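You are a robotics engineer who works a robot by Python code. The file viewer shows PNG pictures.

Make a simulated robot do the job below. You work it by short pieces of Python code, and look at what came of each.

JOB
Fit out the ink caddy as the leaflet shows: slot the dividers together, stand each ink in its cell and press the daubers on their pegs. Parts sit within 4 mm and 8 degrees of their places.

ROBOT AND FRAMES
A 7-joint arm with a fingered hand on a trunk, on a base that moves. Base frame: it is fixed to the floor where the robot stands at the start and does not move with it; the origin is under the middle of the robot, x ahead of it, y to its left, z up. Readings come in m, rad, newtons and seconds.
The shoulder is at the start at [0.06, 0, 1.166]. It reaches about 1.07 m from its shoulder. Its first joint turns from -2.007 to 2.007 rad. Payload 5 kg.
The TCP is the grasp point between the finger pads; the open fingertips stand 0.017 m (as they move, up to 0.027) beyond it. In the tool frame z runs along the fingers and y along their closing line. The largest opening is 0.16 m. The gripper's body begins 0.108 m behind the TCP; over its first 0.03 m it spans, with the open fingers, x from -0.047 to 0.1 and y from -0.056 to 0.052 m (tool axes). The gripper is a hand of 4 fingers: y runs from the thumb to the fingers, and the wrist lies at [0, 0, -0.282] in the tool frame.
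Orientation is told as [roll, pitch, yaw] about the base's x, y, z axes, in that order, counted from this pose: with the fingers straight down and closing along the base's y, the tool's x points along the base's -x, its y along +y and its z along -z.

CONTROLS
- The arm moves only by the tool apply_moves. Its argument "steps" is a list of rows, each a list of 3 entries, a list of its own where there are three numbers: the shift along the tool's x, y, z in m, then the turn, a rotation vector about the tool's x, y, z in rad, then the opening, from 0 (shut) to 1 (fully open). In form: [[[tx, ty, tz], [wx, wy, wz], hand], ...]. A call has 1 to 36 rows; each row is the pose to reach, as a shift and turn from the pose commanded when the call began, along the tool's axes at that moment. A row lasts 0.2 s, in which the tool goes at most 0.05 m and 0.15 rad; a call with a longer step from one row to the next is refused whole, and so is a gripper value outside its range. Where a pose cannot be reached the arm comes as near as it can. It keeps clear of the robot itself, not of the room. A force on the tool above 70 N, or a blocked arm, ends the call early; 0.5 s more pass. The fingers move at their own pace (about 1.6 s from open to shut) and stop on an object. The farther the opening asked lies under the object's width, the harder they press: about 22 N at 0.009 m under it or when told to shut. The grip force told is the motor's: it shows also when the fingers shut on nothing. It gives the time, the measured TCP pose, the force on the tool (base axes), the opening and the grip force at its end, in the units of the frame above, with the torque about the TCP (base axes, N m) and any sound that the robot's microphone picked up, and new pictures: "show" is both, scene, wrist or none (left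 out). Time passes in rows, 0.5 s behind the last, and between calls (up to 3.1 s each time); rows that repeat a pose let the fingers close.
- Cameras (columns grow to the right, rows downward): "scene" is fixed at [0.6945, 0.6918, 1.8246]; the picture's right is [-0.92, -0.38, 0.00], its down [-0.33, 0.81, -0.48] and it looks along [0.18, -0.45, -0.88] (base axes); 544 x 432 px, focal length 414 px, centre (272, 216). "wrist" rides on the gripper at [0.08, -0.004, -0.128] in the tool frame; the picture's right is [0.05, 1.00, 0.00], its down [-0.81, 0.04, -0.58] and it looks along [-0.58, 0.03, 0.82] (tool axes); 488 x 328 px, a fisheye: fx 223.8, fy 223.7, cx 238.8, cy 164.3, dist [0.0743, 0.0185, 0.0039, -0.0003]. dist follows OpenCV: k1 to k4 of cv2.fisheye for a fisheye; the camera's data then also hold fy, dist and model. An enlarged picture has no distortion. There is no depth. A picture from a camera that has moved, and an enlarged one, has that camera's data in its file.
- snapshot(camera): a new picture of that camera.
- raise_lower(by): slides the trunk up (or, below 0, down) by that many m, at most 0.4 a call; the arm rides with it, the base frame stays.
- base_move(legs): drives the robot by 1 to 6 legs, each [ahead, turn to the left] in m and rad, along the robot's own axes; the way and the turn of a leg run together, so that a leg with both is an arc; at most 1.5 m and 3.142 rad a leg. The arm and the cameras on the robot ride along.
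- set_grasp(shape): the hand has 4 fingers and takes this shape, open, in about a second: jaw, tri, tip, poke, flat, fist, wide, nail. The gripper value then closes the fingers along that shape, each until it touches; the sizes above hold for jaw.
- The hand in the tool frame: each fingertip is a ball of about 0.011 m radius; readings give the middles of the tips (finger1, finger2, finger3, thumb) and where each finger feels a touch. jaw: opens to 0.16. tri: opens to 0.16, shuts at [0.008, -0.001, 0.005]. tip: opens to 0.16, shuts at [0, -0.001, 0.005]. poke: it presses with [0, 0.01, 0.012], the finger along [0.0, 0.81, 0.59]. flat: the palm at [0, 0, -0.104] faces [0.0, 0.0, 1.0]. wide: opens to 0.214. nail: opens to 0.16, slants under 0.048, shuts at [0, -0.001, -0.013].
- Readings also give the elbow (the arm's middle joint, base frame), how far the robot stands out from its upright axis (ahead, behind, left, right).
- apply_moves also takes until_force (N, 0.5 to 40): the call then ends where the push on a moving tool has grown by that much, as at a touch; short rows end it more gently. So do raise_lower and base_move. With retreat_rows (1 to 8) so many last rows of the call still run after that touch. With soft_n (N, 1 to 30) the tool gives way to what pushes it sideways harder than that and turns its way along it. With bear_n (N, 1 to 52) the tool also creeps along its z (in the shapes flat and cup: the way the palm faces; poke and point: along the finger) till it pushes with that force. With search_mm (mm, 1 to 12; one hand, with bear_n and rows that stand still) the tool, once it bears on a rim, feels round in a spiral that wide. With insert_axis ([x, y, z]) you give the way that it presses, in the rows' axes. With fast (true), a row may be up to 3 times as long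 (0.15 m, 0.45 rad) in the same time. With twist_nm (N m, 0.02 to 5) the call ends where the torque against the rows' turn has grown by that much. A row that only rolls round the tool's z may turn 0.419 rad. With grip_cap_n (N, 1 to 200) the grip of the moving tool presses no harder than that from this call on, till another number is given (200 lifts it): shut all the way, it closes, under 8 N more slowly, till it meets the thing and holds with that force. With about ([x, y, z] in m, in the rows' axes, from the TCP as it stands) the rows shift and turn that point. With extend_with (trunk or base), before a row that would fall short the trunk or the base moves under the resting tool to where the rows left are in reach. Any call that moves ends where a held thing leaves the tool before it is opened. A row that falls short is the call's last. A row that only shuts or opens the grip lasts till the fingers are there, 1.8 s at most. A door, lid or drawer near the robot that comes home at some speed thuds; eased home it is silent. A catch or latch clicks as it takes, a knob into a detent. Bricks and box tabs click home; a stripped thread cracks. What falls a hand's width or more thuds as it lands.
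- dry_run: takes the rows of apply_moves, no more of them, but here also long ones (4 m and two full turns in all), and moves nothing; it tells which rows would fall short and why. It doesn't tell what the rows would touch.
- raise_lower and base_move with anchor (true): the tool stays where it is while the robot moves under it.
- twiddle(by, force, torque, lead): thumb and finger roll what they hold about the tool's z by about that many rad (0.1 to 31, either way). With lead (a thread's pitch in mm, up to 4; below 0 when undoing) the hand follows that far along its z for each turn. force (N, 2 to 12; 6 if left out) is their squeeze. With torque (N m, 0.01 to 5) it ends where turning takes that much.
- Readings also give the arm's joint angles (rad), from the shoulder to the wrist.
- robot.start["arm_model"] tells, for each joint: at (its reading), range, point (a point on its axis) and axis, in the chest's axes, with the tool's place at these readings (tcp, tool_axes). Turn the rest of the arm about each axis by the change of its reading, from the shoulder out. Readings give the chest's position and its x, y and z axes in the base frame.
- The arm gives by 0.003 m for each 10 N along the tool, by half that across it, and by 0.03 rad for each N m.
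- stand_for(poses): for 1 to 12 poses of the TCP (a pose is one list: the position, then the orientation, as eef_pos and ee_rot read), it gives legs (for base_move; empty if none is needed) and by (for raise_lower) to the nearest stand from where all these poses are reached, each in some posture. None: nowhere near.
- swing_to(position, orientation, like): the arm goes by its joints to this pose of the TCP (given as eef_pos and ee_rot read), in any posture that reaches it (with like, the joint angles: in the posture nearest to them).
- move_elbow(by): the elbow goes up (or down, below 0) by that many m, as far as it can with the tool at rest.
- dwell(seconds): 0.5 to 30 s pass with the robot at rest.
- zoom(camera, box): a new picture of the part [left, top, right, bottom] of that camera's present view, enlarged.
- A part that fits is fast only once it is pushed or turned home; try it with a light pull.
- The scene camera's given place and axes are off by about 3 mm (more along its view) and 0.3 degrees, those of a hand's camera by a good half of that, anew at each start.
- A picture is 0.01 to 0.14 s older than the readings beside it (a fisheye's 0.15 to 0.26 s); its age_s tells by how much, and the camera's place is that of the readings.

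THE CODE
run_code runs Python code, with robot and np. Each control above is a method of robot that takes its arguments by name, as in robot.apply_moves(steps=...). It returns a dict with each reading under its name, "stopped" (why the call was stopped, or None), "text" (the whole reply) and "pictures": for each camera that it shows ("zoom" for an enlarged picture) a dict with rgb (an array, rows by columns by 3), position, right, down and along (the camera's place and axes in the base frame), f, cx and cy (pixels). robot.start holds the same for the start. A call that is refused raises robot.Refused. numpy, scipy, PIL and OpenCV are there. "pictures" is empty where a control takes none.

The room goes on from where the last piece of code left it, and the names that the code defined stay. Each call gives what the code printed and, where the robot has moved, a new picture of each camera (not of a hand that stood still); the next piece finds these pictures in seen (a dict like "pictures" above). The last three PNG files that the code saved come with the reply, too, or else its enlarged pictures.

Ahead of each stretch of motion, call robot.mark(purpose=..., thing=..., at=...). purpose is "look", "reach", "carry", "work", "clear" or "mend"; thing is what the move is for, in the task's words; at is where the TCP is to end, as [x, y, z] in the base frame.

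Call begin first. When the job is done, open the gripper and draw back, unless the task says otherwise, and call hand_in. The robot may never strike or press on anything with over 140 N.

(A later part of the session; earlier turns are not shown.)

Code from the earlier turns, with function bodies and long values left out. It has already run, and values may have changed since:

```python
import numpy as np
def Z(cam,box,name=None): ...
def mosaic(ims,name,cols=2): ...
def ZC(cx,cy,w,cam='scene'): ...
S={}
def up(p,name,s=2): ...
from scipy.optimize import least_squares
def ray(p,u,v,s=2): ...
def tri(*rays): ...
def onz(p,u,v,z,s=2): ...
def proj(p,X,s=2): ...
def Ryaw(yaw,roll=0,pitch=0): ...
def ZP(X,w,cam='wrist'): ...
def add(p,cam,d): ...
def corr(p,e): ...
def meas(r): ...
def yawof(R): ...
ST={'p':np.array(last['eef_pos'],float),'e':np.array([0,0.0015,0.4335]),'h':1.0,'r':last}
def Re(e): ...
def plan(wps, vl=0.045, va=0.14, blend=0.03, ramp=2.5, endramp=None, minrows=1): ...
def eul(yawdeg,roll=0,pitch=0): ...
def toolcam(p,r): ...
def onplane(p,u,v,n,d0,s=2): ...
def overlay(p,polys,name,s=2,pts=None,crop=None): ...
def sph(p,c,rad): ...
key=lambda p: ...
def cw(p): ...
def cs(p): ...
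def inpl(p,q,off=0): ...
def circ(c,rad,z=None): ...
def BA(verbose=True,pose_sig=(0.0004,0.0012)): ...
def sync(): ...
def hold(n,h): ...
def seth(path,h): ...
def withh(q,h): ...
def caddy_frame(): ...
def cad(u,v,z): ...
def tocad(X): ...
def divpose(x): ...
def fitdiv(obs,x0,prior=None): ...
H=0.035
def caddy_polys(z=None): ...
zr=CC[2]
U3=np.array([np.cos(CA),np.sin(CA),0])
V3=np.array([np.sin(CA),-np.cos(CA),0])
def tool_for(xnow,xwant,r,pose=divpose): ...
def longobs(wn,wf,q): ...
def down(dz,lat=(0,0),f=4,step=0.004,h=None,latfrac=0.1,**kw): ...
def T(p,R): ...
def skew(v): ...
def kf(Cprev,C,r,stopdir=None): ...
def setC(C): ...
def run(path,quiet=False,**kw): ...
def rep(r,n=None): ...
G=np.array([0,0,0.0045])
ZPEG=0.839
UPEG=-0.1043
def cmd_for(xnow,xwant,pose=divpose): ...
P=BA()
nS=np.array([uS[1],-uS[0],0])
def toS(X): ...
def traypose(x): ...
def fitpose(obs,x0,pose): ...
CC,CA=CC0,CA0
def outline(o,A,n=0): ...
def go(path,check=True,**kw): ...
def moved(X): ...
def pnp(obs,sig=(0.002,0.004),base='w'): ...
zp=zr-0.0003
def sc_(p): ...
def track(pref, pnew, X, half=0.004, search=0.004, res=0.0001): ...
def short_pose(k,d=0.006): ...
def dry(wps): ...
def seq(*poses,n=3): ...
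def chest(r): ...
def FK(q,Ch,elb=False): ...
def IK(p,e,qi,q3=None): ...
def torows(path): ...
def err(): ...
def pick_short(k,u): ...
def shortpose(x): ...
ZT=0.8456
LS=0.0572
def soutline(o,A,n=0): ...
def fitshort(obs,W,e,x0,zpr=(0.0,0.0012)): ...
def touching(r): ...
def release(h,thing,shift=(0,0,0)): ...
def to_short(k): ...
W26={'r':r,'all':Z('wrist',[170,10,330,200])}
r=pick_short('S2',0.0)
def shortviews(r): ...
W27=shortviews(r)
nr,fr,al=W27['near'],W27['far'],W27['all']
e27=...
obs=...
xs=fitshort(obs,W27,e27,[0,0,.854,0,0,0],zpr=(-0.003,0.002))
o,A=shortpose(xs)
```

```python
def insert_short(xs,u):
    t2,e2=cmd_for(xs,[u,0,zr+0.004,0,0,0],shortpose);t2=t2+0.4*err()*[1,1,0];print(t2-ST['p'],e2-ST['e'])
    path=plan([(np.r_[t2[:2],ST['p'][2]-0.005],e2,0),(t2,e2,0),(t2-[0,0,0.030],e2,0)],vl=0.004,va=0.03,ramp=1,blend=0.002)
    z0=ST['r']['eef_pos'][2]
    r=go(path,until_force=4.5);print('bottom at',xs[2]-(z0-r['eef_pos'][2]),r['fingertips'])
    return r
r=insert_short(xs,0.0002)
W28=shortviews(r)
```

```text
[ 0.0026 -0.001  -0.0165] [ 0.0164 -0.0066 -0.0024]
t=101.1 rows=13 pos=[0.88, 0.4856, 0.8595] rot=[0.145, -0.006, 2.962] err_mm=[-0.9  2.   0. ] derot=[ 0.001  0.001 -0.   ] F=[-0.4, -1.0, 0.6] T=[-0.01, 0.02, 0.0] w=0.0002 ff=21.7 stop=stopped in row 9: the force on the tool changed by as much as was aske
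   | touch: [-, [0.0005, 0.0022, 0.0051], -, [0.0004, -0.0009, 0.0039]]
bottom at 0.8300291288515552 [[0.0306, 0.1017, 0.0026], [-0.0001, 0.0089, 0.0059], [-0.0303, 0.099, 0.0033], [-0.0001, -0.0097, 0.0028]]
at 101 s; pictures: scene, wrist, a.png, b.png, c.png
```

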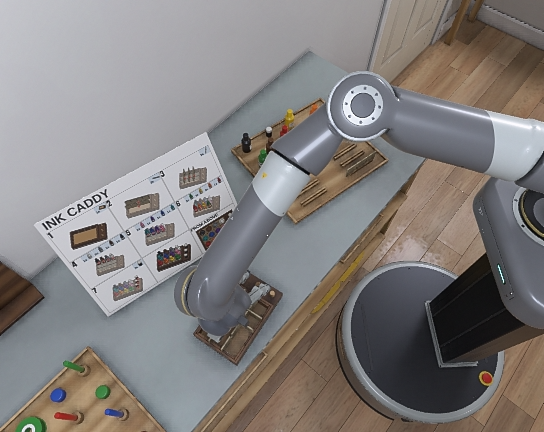

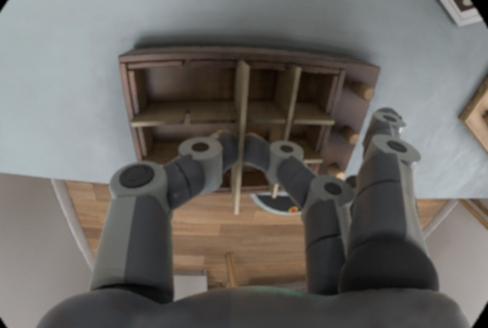

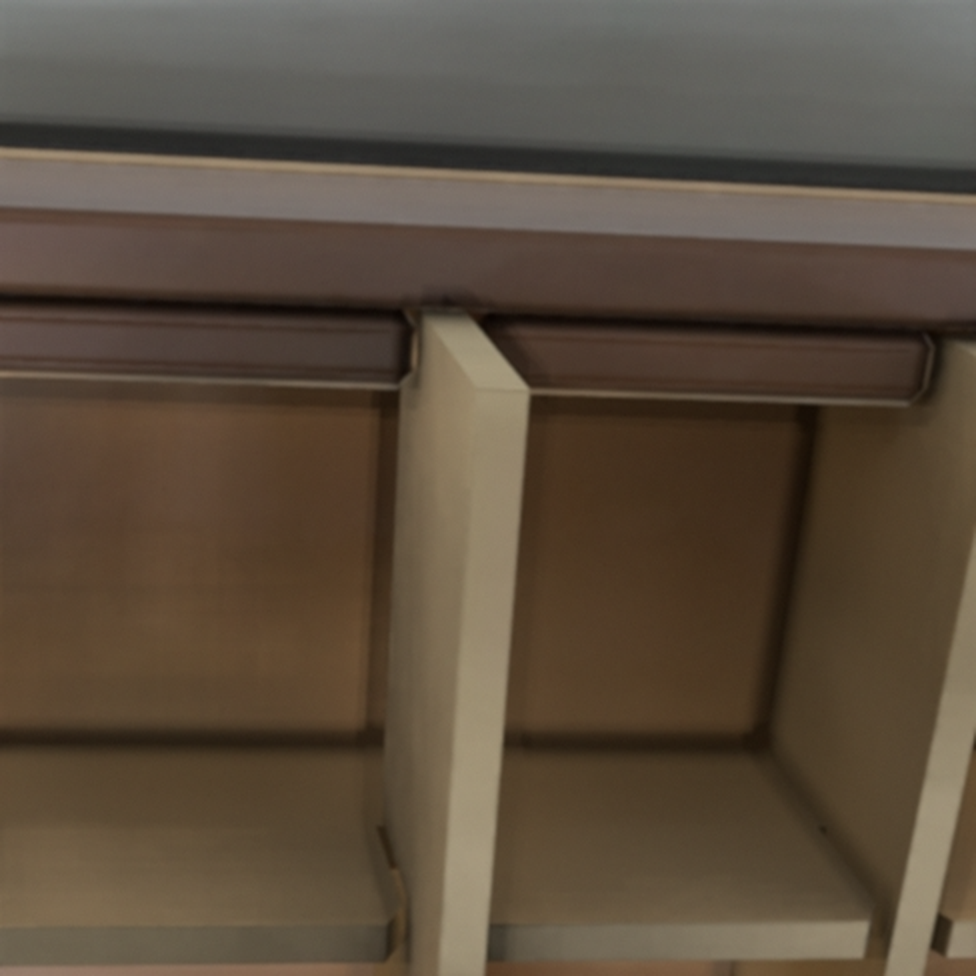

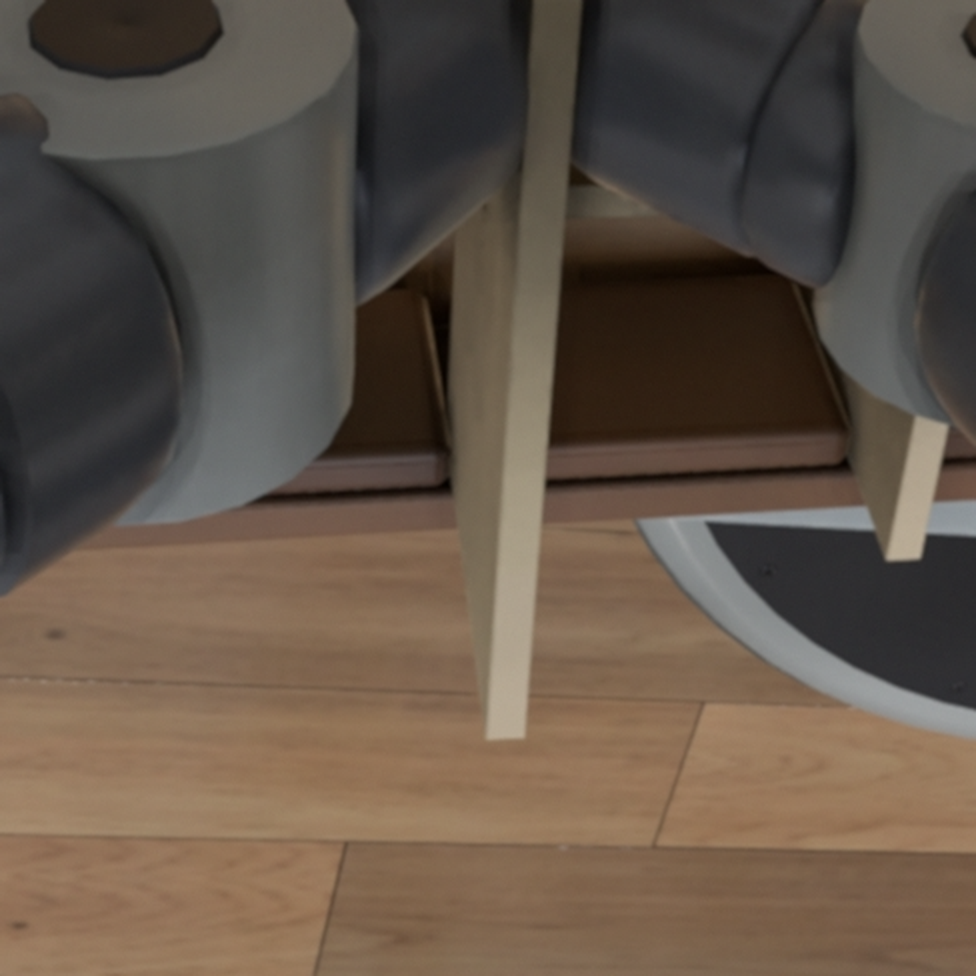

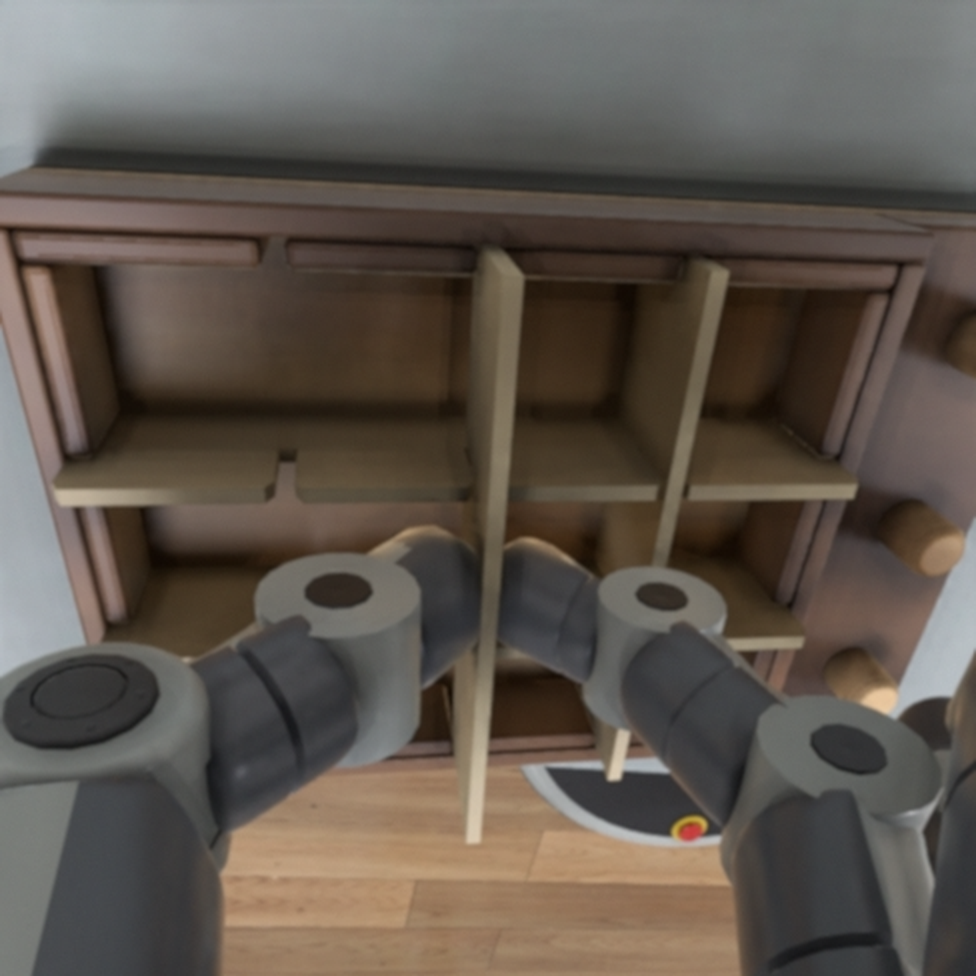

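```python
z0=ST['r']['eef_pos'][2]
r=down(0.023,(-0.0009,0.0002),f=6,step=0.003,latfrac=0.12);print(z0-r['eef_pos'][2],r['fingertips'])
W29={'r':r,'all':Z('wrist',[150,40,330,220])};up(W29['all'],'a.png')
```

```text
t=103.2 rows=8 pos=[0.8796, 0.4846, 0.843] rot=[0.143, -0.006, 2.962] err_mm=[-1.2  1.7  0. ] derot=[-0.001  0.001 -0.001] F=[-1.7, 0.4, 0.8] T=[0.01, -0.01, 0.03] w=0.0002 ff=22.4 stop=stopped in row 8: the force on the tool changed by as much as was aske
   | touch: [-, [0.0, 0.0026, 0.005], -, [-0.0007, -0.0009, 0.0039]]
0.01650000000000007 [[0.0306, 0.1017, 0.0026], [-0.0001, 0.0089, 0.0059], [-0.0303, 0.099, 0.0033], [-0.0001, -0.0097, 0.0028]]
at 103 s; pictures: scene, wrist, a.png
```

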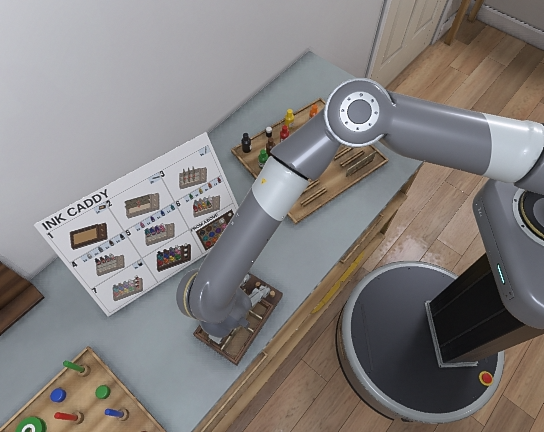

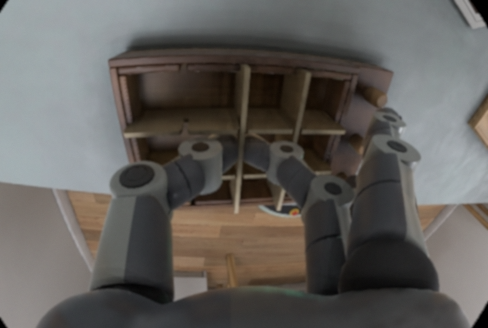

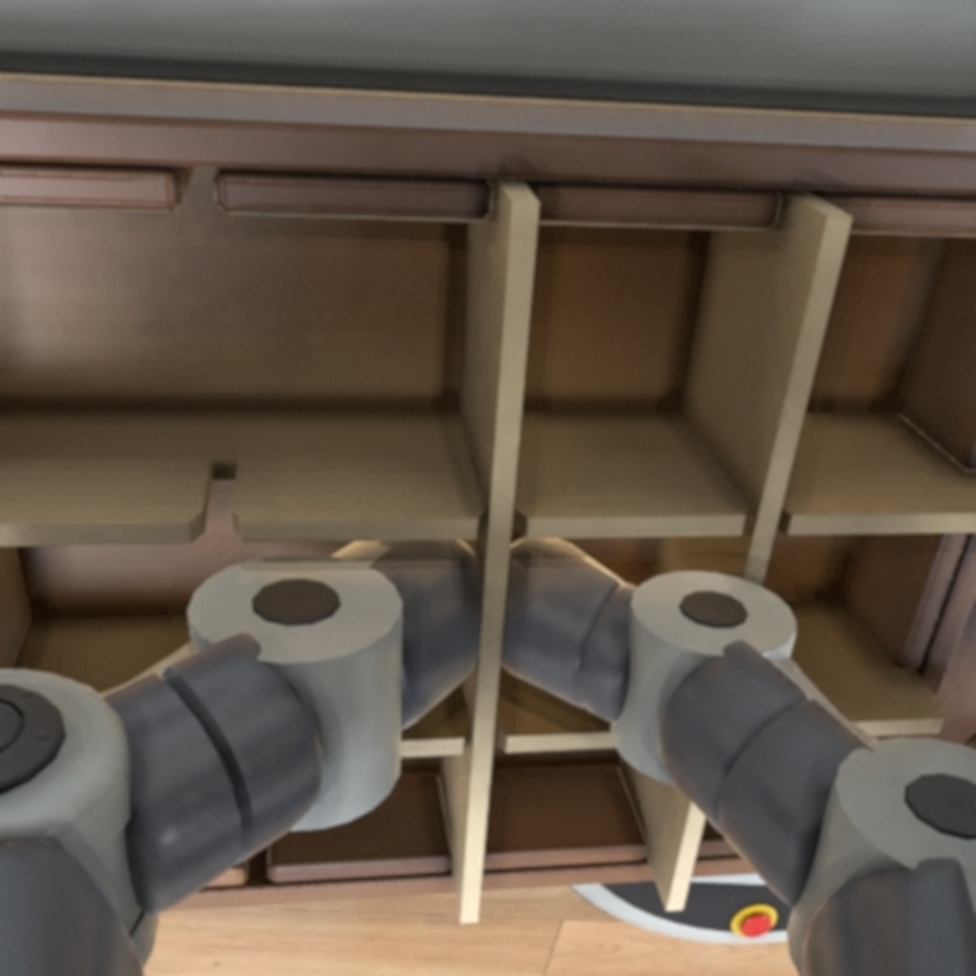

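```python
p=cw(W29['all'])
za=[tocad(onplane(p,*q,V3,V3@CC-0.057))[2] for q in[(469,922),(676,910)]];print(za)
if abs(za[0]-za[1])<0.0025:
    release(0.08,'short divider',shift=0.0005*U3)
    r=to_short('S3')
    S['h30']=ZC(238,316,110);up(S['h30'],'b.png')
    W30={'r':r,'all':Z('wrist',[170,10,330,200])}
    im=overlay(cw(W30['all']),[[P[k+'a'],P[k+'b']] for k in('S3',)],'a.png')
```

```text
[np.float64(0.8457645602354367), np.float64(0.8462902310909729)]
t=105.1 rows=3 pos=[0.8818, 0.4848, 0.842] rot=[0.145, -0.006, 2.962] err_mm=[ 1.1  1.3 -1. ] derot=[ 0.001  0.001 -0.001] F=[1.5, 1.7, 0.4] T=[-0.02, -0.01, 0.0] w=0.013 ff=0.1 stop=
   | mean force: [0.26, 1.5, 0.65]
   | touch: [-, [0.0004, 0.0368, 0.0012], -, -]
[[0.0299, 0.1251, -0.0153], [-0.0011, 0.0157, 0.0059], [-0.0302, 0.1251, -0.0161], [0.0002, -0.0178, 0.0044]]
Traceback (most recent call last):
  File "code68", line 5, in <module>
    release(0.08,'short divider',shift=0.0005*U3)
    ~~~~~~~^^^^^^^^^^^^^^^^^^^^^^^^^^^^^^^^^^^^^^
  File "code63", line 7, in release
    if touching(r): raise RuntimeError('still touching')
                    ^^^^^^^^^^^^^^^^^^^^^^^^^^^^^^^^^^^^
RuntimeError: still touching
at 105 s; pictures: scene, wrist
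```

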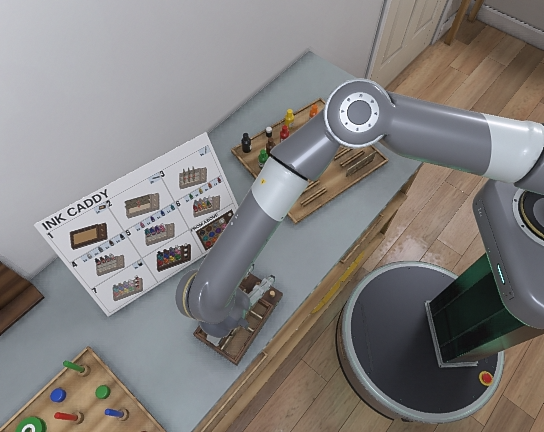

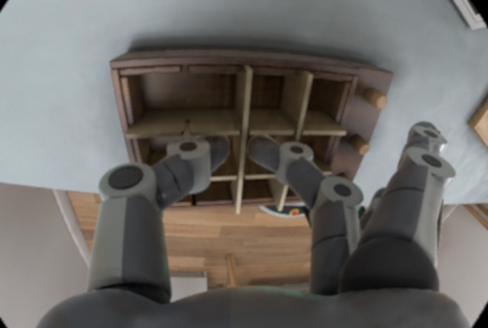

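```python
r=to_short('S3')
S['h30']=ZC(238,316,110);up(S['h30'],'b.png')
W30={'r':r,'all':Z('wrist',[170,10,330,200])}
im=overlay(cw(W30['all']),[[P[k+'a'],P[k+'b']] for k in('S3',)],'a.png')
```

```text
t=109.6 rows=20 pos=[0.7261, -0.0836, 0.8581] rot=[0.148, 0.0, 1.036] err_mm=[-1.4 -0.2 -5.4] derot=[0.001 0.    0.   ] F=[0.8, 0.1, -0.5] T=[0.03, 0.0, -0.01] w=0.0092 ff=0.1 stop=
[1.538, 1.007, 0.59, 1.946, 2.417, -0.775, 0.862]
at 110 s; pictures: scene, wrist, b.png, a.png
```

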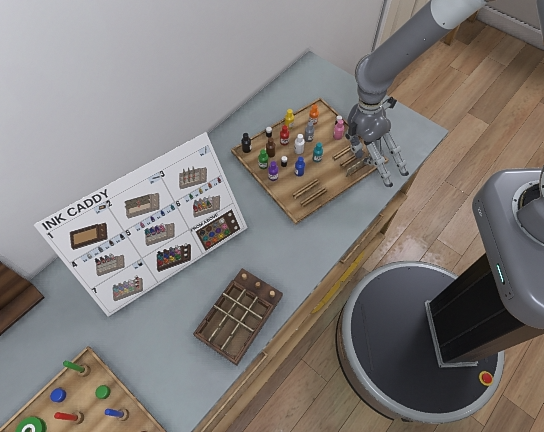

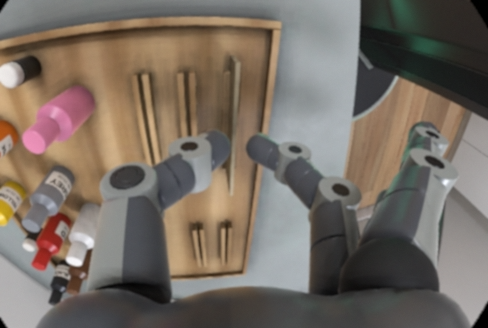

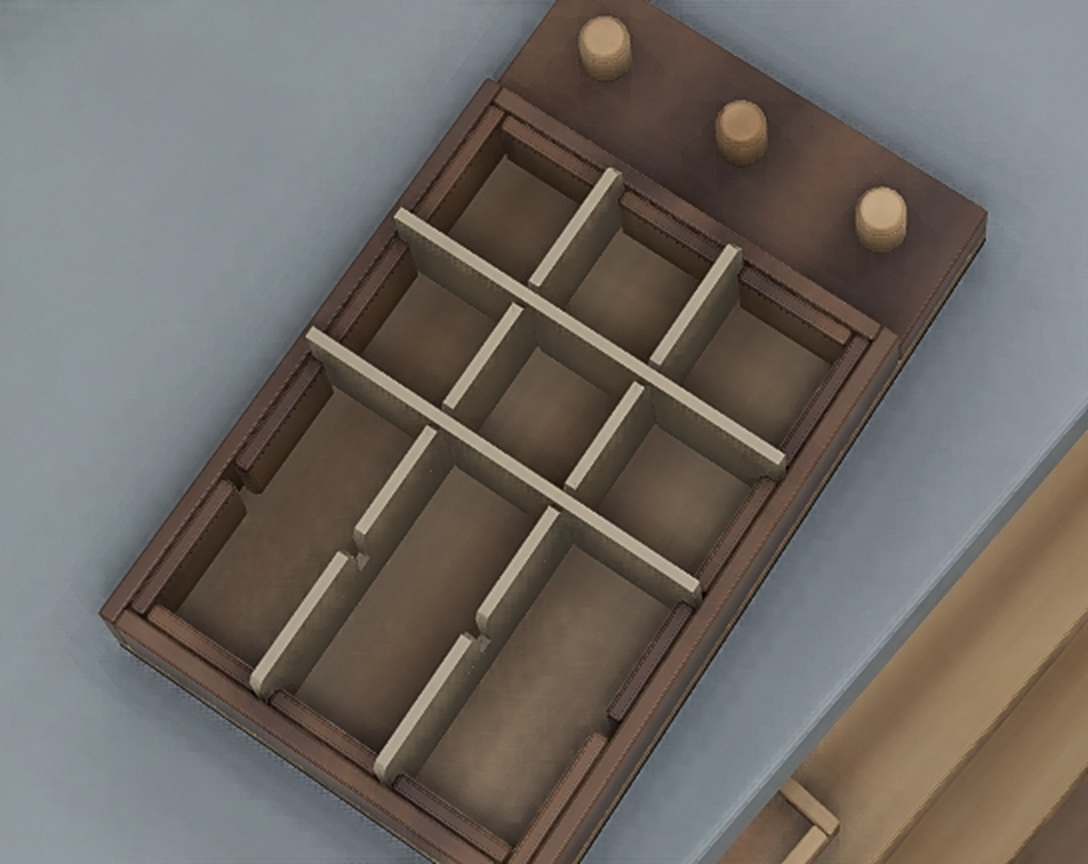

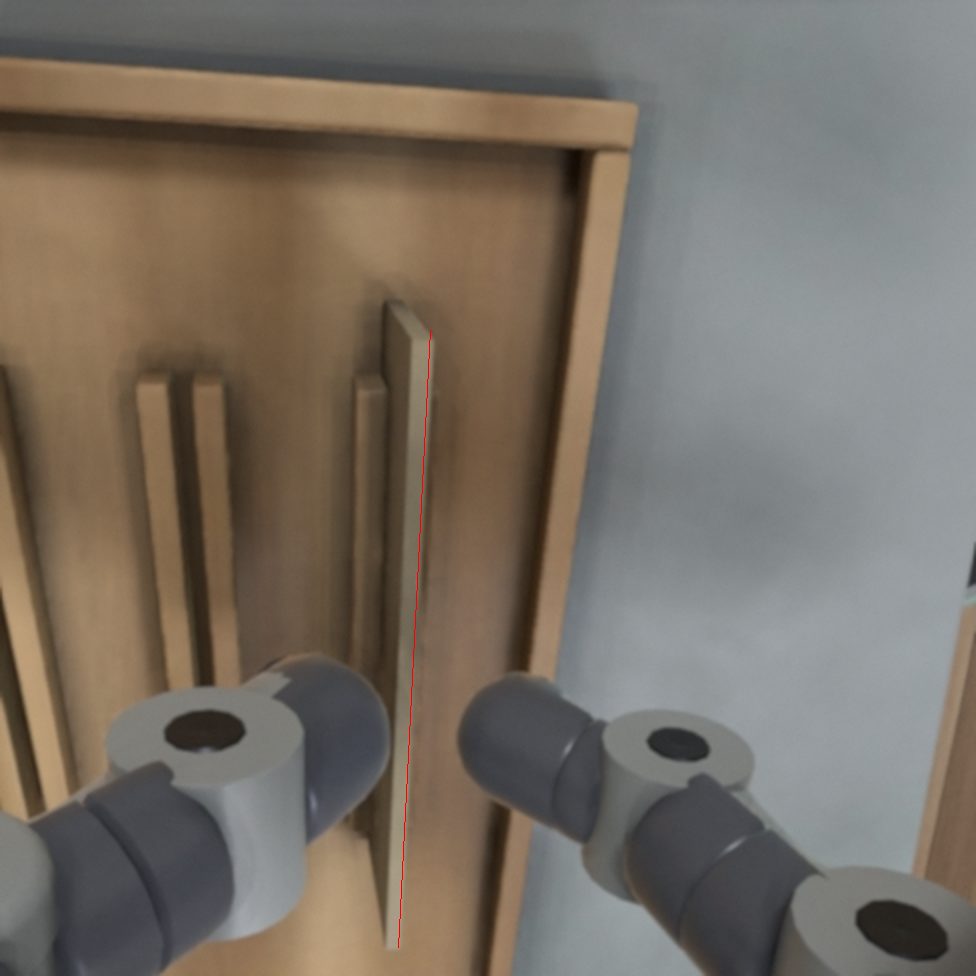

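```python
W30['b1']=Z('wrist',[0,40,130,170]);W30['b2']=Z('wrist',[0,165,140,305])
for k in('S3a','S3b'): P[k]=P[k]+0.0009*nS
eC=eul(np.degrees(CA)-270+0.3,0.135)
print(err())
def pick_short(k,u):
    tgt,e=short_pose(k,d=0.005)
    path=seth(plan([(tgt-err()*[0.5,0.5,0.7],e,0.065)],vl=0.005,ramp=1),0.065)
    r=go(path,until_force=4)
    if r['stopped']: return r
    r=run(hold(2,0));print(r['fingertips'])
    if r['finger_force']<8: return r
    g=cad(u,0.0015,0.8456+0.002+H-0.006);t2=g-Re(eC)@G
    robot.mark(purpose='carry',thing='short divider',at=(t2-[0,0,0.04]).tolist())
    p0=ST['p'].copy();e0=ST['e'].copy()
    path=plan([(p0+[0,0,0.085],e0,0),(np.r_[t2[:2],0.925],eC,0),(t2,eC,0)],vl=0.04,va=0.13,blend=[0.035,0.035],ramp=4,endramp=5)
    r=go(path+[path[-1]]);print(r['fingertips'],r['joint angles'],r['chest position'])
    return r
r=pick_short('S3',0.036)
W31=shortviews(r)
```

```text
[-0.0012 -0.0002 -0.0032]
t=110.8 rows=4 pos=[0.7282, -0.0839, 0.8445] rot=[0.148, 0.0, 1.036] err_mm=[-0.6 -0.1  0.8] derot=[0.001 0.    0.   ] F=[-0.4, -1.1, 0.2] T=[0.0, 0.0, -0.03] w=0.0092 ff=0.0 stop=
t=111.9 rows=2 pos=[0.7279, -0.0838, 0.8446] rot=[0.148, 0.0, 1.036] err_mm=[-0.8  0.   0.6] derot=[ 0.001 -0.     0.   ] F=[0.0, 0.3, -0.3] T=[-0.02, 0.0, -0.01] w=0.0 ff=22.1 stop=
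   | mean force: [-0.06, -0.17, 0.22]
   | touch: [-, [0.0003, 0.0011, 0.0051], -, [0.0005, -0.0019, 0.0041]]
[[0.0299, 0.1162, -0.008], [-0.0001, 0.0099, 0.0061], [-0.0306, 0.1156, -0.0078], [-0.0001, -0.0107, 0.0034]]
t=116.9 rows=24 pos=[0.8853, 0.521, 0.8818] rot=[0.136, 0.003, 2.96] err_mm=[-1.1  1.2  0.7] derot=[ 0.001  0.003 -0.005] F=[0.1, -0.2, 0.0] T=[-0.01, 0.0, 0.0] w=0.0 ff=22.2 stop=
   | touch: [-, [-0.0001, 0.0006, 0.005], -, [-0.0007, -0.0016, 0.0038]]
[[0.0296, 0.0956, 0.0053], [0.0001, 0.0079, 0.0058], [-0.0295, 0.0944, 0.0039], [-0.0001, -0.0107, 0.0034]] [0.33, 1.368, 0.963, 1.302, 2.351, -1.417, 0.264] [0.309, 0.1426, 1.2827]
at 117 s; pictures: scene, wrist, a.png, b.png, c.png
```

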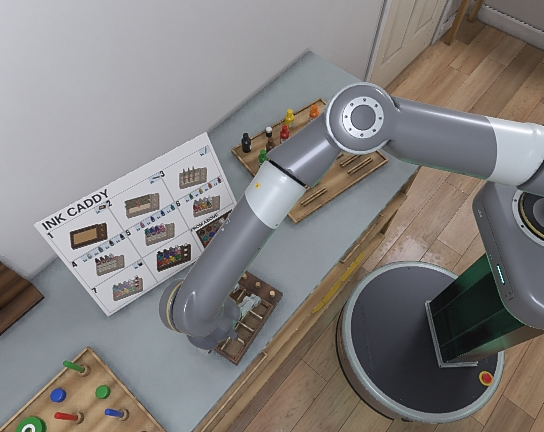

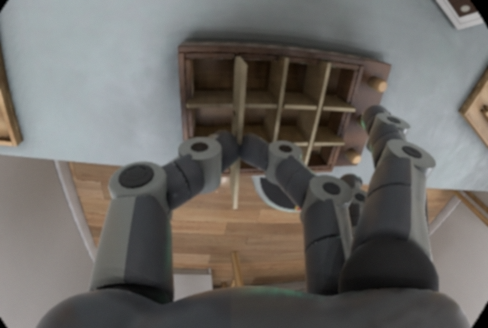

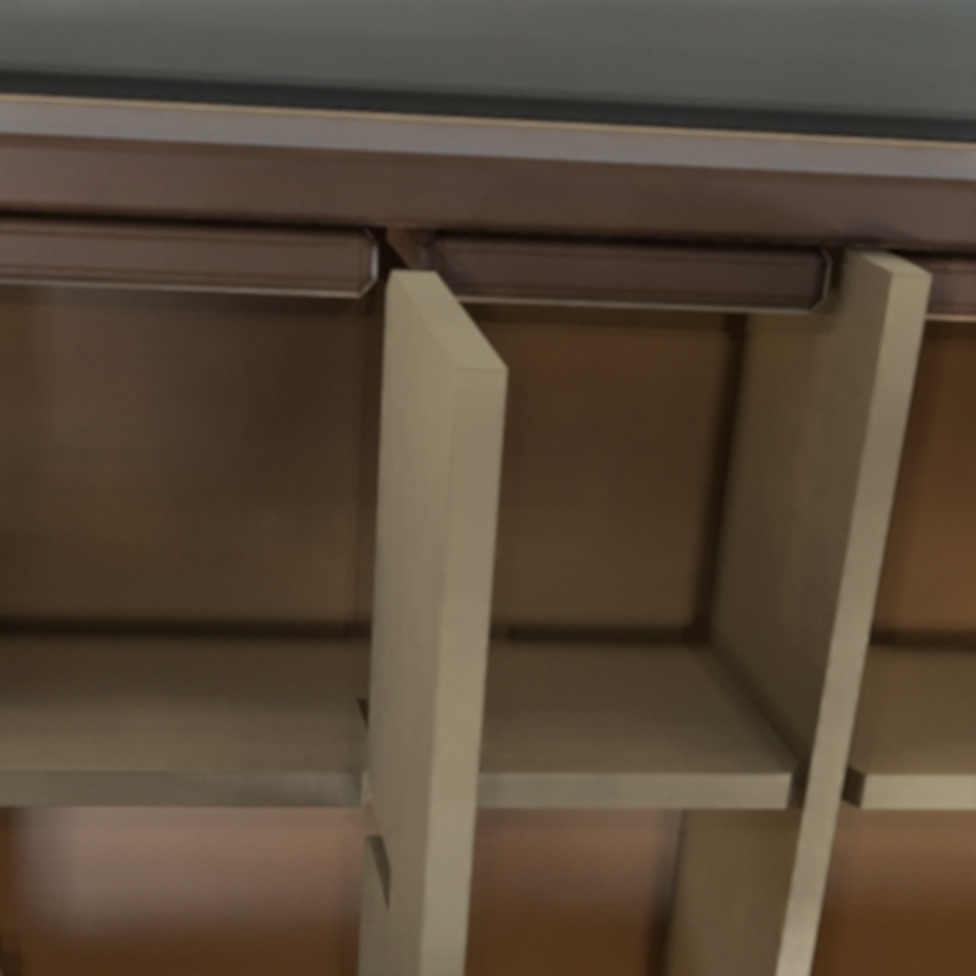

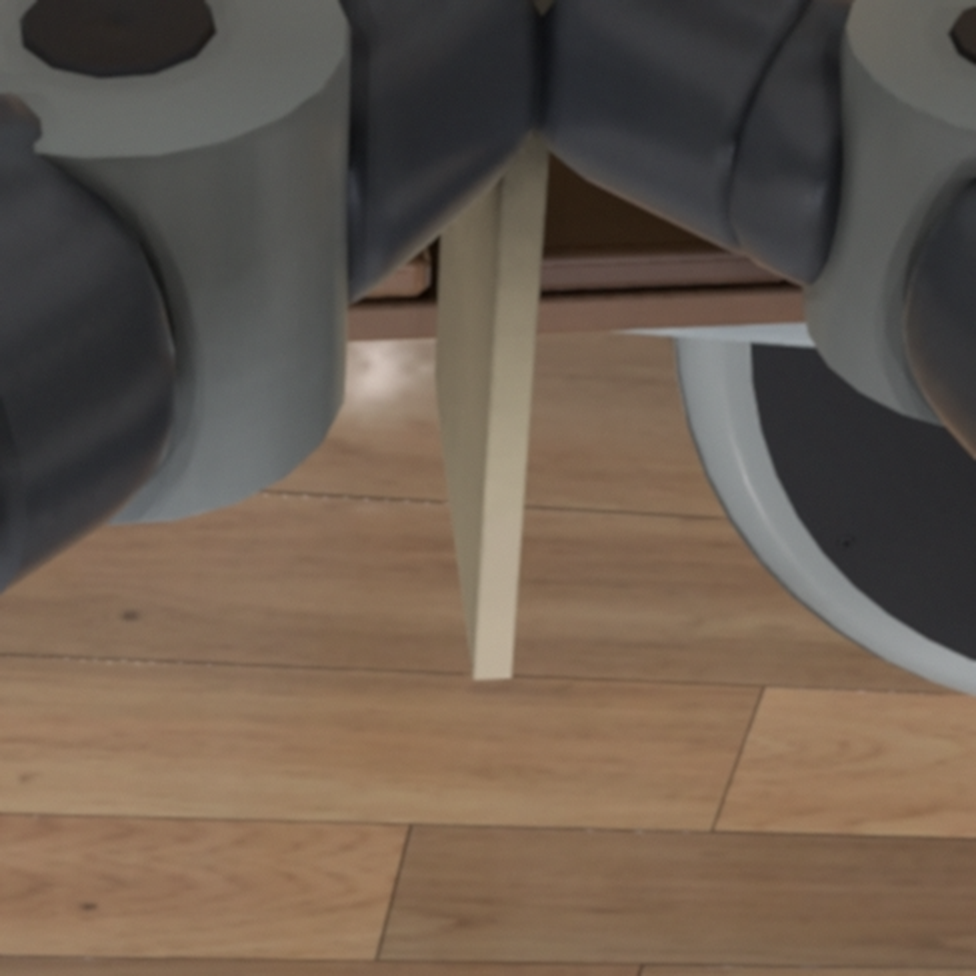

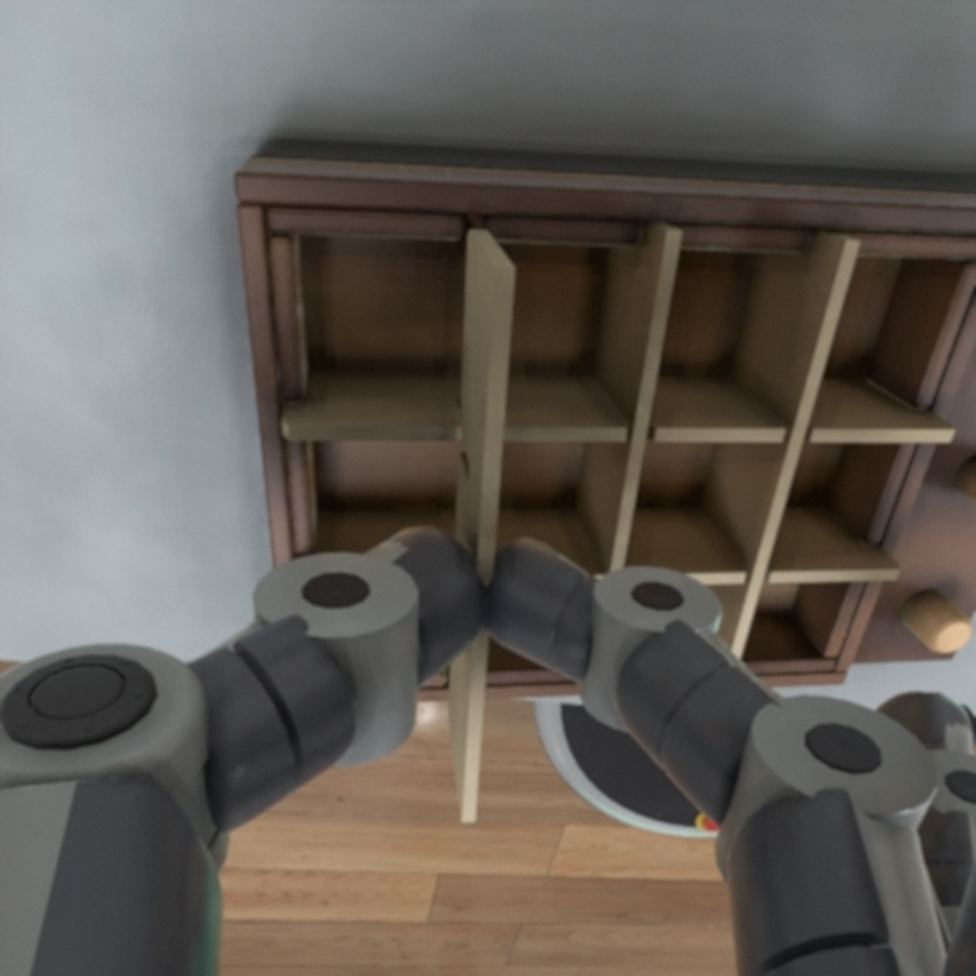

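```python
nr,fr,al=W31['near'],W31['far'],W31['all']
e31=pnp([(nr,(.0381,.0548,zp),(377,263),3),(nr,(.0021,.0548,zp),(831,280),3),(nr,(.055,.0575,zr,0),(150,217),3),(nr,(.015,.0575,zr,0),(700,241),3),(al,(.0806,.0623,zr),(235,175),2),(al,(-.0806,-.0623,zr),(842,684),2),
(al,(UPEG,-.042,ZPEG),(952,632),3),(fr,(.0381,-.0548,zp),(430,273),3),(fr,(.025,-.0575,zr,0),(640,290),3),(fr,(.025,-.0623,zr,0),(640,329),3),(al,(-.036,.057,ZT),(850,239),3)])
c_=lambda p:corr(p,e31)
print('seated short end',tocad(onz(c_(nr),912,274,ZT)),'long',tocad(onz(c_(nr),350,788,ZT)),tocad(onz(c_(nr),790,790,ZT)),tocad(onz(c_(al),820,576,ZT)))
obs=[(nr,(LS,-.0015,H),(455,370),3),(nr,(LS,.0015,H),(507,370),3),(nr,(LS,-.0015,.004),(391,269),3),(nr,(LS,.0015,.004),(435,271),3),(fr,(-LS,-.0015,H),(473,680),3),(fr,(-LS,.0015,H),(512,679),3),(nr,(.0162,-.0015,.0175),(388,906),6)]
xs=fitshort(obs,W31,e31,[.036,0,.85,0,0,0],zpr=(0.0,0.002))
if abs(xs[0]-.036)<.003 and abs(xs[1])<.004:
    t2,e2=cmd_for(xs,[0.0358,0,zr+0.004,0,0,0],shortpose);t2=t2+0.3*err()*[1,1,0];print(t2-ST['p'],e2-ST['e'])
    path=plan([(np.r_[t2[:2],ST['p'][2]-0.003],e2,0),(t2,e2,0),(t2-[0,0,0.031],e2,0)],vl=0.004,va=0.03,ramp=1,blend=0.002)
    z0=ST['r']['eef_pos'][2]
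    r=go(path,until_force=6);print('bottom at',xs[2]-(z0-r['eef_pos'][2]),r['fingertips'])
    W32={'r':r,'all':Z('wrist',[170,40,350,220])};up(W32['all'],'a.png')
```

```text
pnp [-0.2  2.  -2.  -0.6  4.3 -0.6] res [ 0.   0.7 -0.7  1.1  0.2  0.4 -0.7 -1.2  1.3 -0.3  0.7  0.7  0.3  0.1  0.3  0.5  0.3  0.4]
seated short end [-0.0001  0.0574  0.8456] long [0.0402 0.0181 0.8456] [0.0029 0.0181 0.8456] [-0.053  -0.0182  0.8456]
fit [ 0.0381  0.0004  0.8493  0.0024 -0.0103 -0.0144] res [-0.1 -0.5  0.1  0.1  0.1  0.   0.  -0.1  0.2  0.  -0.2 -0.4 -0.3  1.6  0.1] top in hand [ 0.0003 -0.0009  0.0002] tcp [ 0.0375 -0.0004  0.8847] 
ends [array([0.0382, 0.0576, 0.8502]), array([ 0.038 , -0.0568,  0.8485])]
[-0.0007 -0.0023 -0.0117] [-0.0103 -0.0144 -0.0022]
t=118.8 rows=12 pos=[0.8874, 0.518, 0.8671] rot=[0.13, -0.012, 2.966] err_mm=[1.9 0.3 0. ] derot=[0.005 0.002 0.003] F=[1.3, -1.1, 1.4] T=[0.0, 0.06, 0.03] w=0.0 ff=22.2 stop=stopped in row 7: the force on the tool changed by as much as was aske
   | touch: [-, [0.0001, 0.0018, 0.0048], -, [0.0002, -0.0016, 0.0039]]
bottom at 0.83463716166407 [[0.0296, 0.0956, 0.0053], [0.0004, 0.0085, 0.0062], [-0.0295, 0.0944, 0.0039], [-0.0001, -0.0107, 0.0034]]
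at 119 s; pictures: scene, wrist, a.png
```

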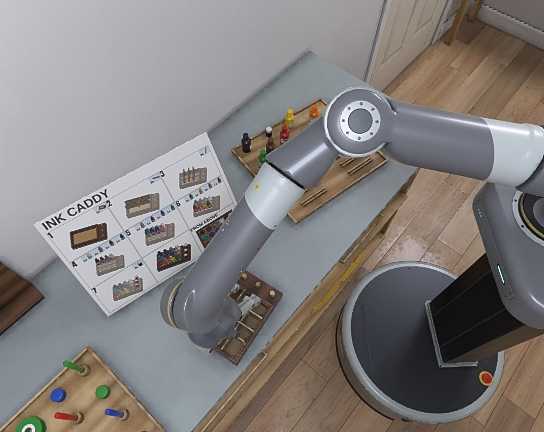

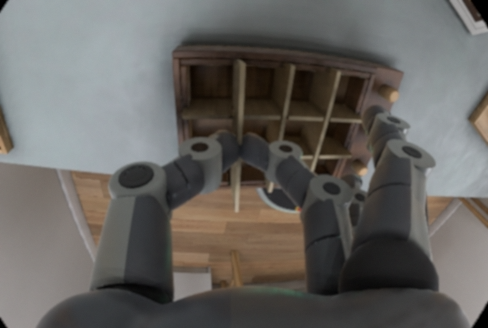

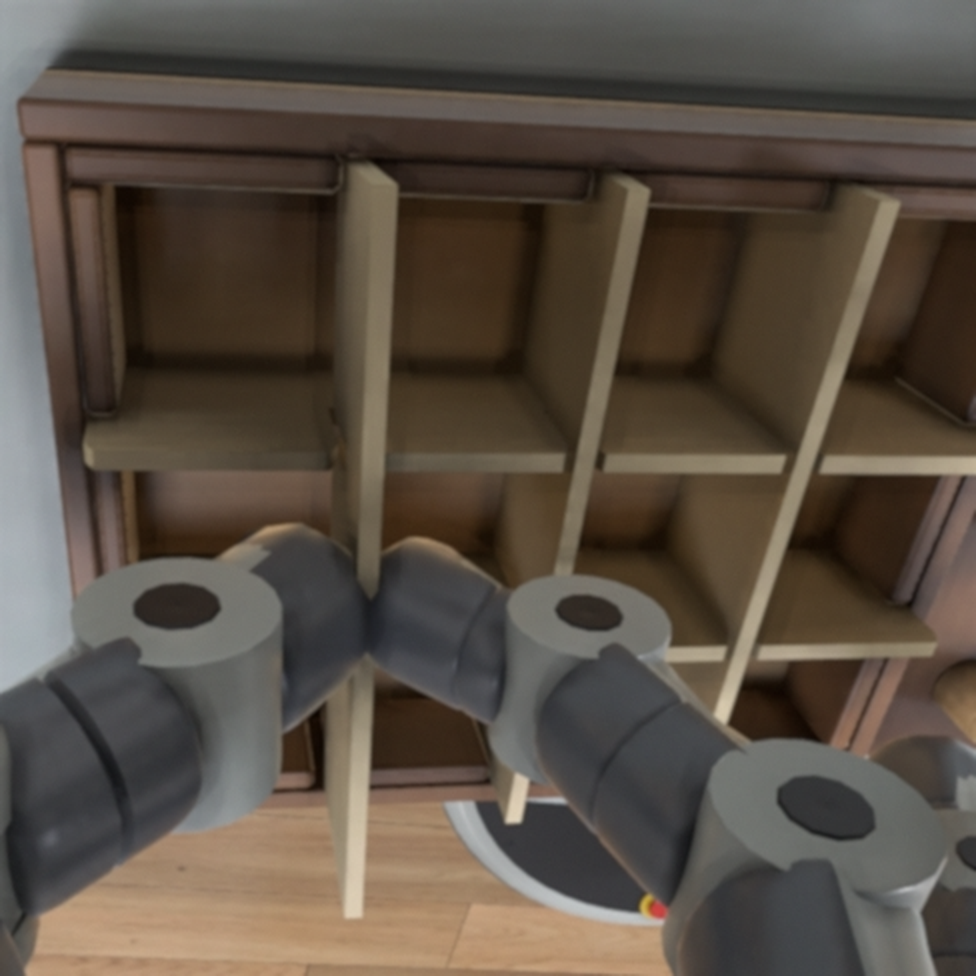

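```python
W32=shortviews(ST['r'])
W32['fz']=Z('wrist',[212,165,262,215]);up(W32['fz'],'c.png')
```

```text
at 119 s; pictures: a.png, b.png, c.png
```

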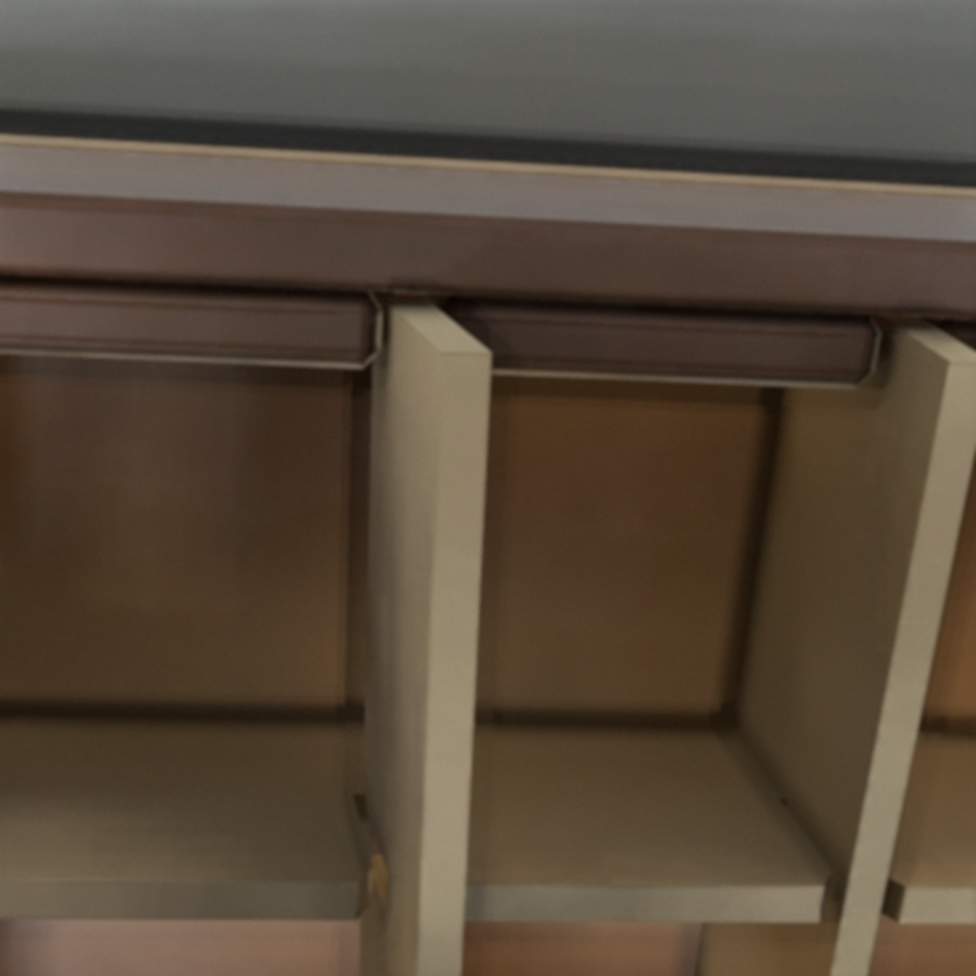

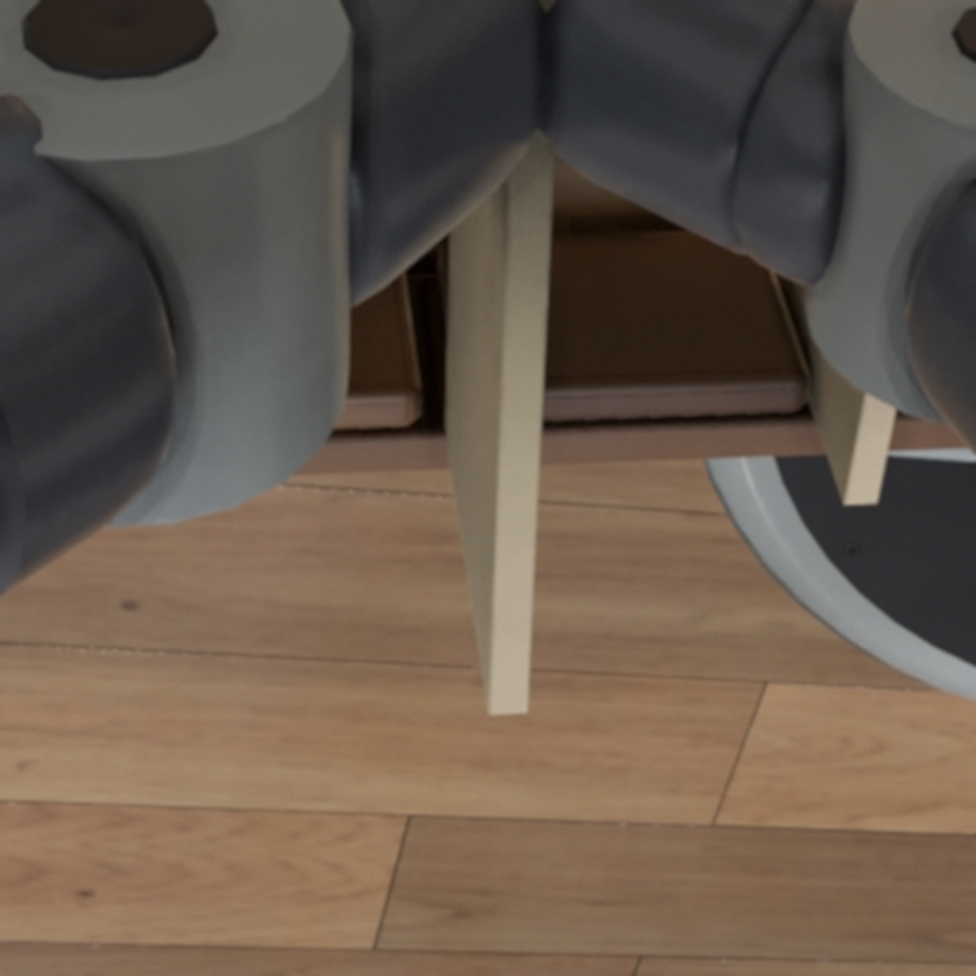

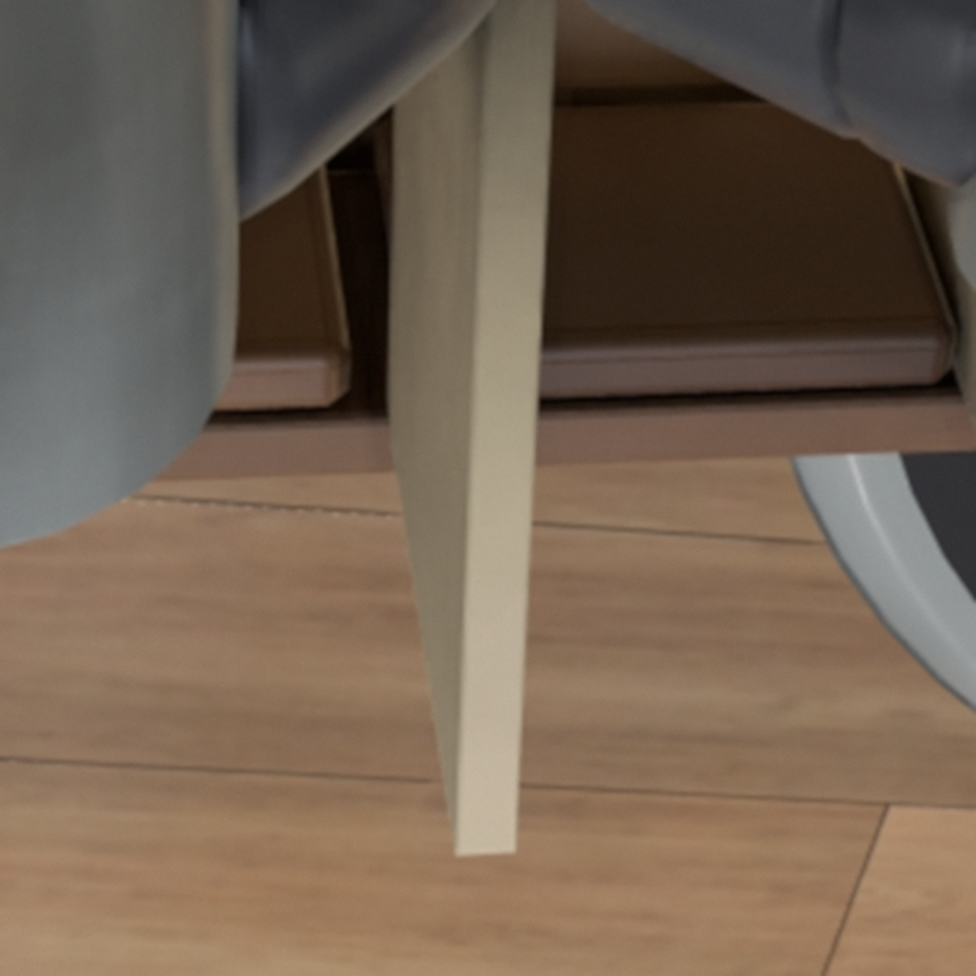

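```python
nr,fr,al,fz=W32['near'],W32['far'],W32['all'],W32['fz']
e32=pnp([(nr,(.0381,.0548,zp),(382,329),3),(nr,(.0021,.0548,zp),(879,350),3),(nr,(.055,.0575,zr,0),(150,280),3),(nr,(.015,.0575,zr,0),(700,308),3),(fr,(.0381,-.0548,zp),(422,407),3),(fr,(.0021,-.0548,zp),(809,392),3),(fr,(.025,-.0575,zr,0),(640,419),3),(fr,(.025,-.0623,zr,0),(640,459),3),(fr,(0,-.057,ZT),(861,504),4)])
obs=[(nr,(LS,-.0015,H),(441,353),3),(nr,(LS,.0015,H),(492,353),3),(fr,(-LS,-.0015,H),(490,715),3),(fr,(-LS,.0015,H),(528,713),3),(fz,(-LS,-.0015,.004),(392,440),10),(nr,(.04,-.0015,0),(371,520),60)]
def fit2():
    t,R=meas(W32['r'])
    def res(x):
        o,A=shortpose(x);near=o+A@np.array([LS,0,0]);far=o+A@np.array([-LS+.0015,0,0])
        pin=o+A@np.array([LS,.0015,.008])
        return np.concatenate([(proj(corr(p,e32),o+A@np.array([m[0],-m[1],m[2]]))[0]-uv)/sg for p,m,uv,sg in obs[:5]]+[[(far[2]-zr)/.001,(tocad(near)[0]-.0363)/.0003]])
    s=least_squares(res,xs,x_scale=1e-3);o,A=shortpose(s.x);print(s.x,np.round(s.fun,1),[tocad(o+A@np.array(m)) for m in[(LS,0,0),(-LS,0,0)]]);return s.x
xs2=fit2();print(tocad(np.array(ST['r']['eef_pos'])),tocad(ST['p']))
```

```text
pnp [-1.4 -0.2  2.   0.5  1.4 -3.2] res [-0.6  0.9 -0.1  1.2  0.4  1.2 -0.2 -0.7  0.8 -0.3 -0.9 -0.4  0.1 -1. ]
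[ 0.0352  0.001   0.8325  0.0207 -0.0128  0.0442] [-0.2 -0.1  0.4  0.3 -0.3 -0.5 -0.1 -0.5  0.9  1.3  1.4  0.4] [array([0.0364, 0.0581, 0.83  ]), array([ 0.0341, -0.0561,  0.8351])]
[0.035  0.0028 0.8671] [0.0344 0.0012 0.8671]
at 119 s; pictures: none, as the robot has not moved
```

```python
xa=xs2.copy();xa[0]=0.0361;xa[1]=0.0004;xa[2]+=0.001;xa[3]=0.001;xa[4]=0
xb=xa.copy();xb[2]=0.8292;xb[5]=0.004;xb[1]=0.0
ta,ea=cmd_for(xs2,xa,shortpose);tb,eb=cmd_for(xs2,xb,shortpose)
print(tocad(ta)-tocad(ST['p']),ea-ST['e'],tocad(tb)-tocad(ST['p']),eb-ST['e'])
pa=np.r_[ta,ea,0];pb=np.r_[tb,eb,0]
path=[(np.r_[ST['p'],ST['e'],0]+pa)/2,pa,pa,(pa+pb)/2,pb]+[pb-np.r_[0,0,0.003*(i+1),0,0,0,0] for i in range(8)]
z0=ST['r']['eef_pos'][2]
r=go(path,until_force=6);print('bottom at',xs2[2]-(z0-r['eef_pos'][2]),r['fingertips'])
W33={'r':r,'all':Z('wrist',[170,40,350,220])};up(W33['all'],'a.png')
```

```text
[ 0.0004 -0.0006  0.001 ] [-0.0128 -0.0002 -0.0201] [ 0.0004 -0.0024 -0.0034] [-0.0136  0.0399 -0.0201]
t=120.5 rows=13 pos=[0.8849, 0.5185, 0.8677] rot=[0.111, 0.017, 2.942] err_mm=[-0.2  0.3  0.1] derot=[-0.001  0.027 -0.   ] F=[3.7, 0.5, 2.5] T=[0.0, 0.04, 0.03] w=0.0 ff=21.6 stop=stopped in row 6: the force on the tool changed by as much as was aske
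   | touch: [-, [0.0005, 0.0011, 0.0056], -, [-0.0001, -0.0021, 0.0037]]
bottom at 0.8331364991278362 [[0.0296, 0.0956, 0.0053], [0.0004, 0.0085, 0.0062], [-0.0295, 0.0944, 0.0039], [-0.0001, -0.0107, 0.0034]]
at 121 s; pictures: scene, wrist, a.png
```

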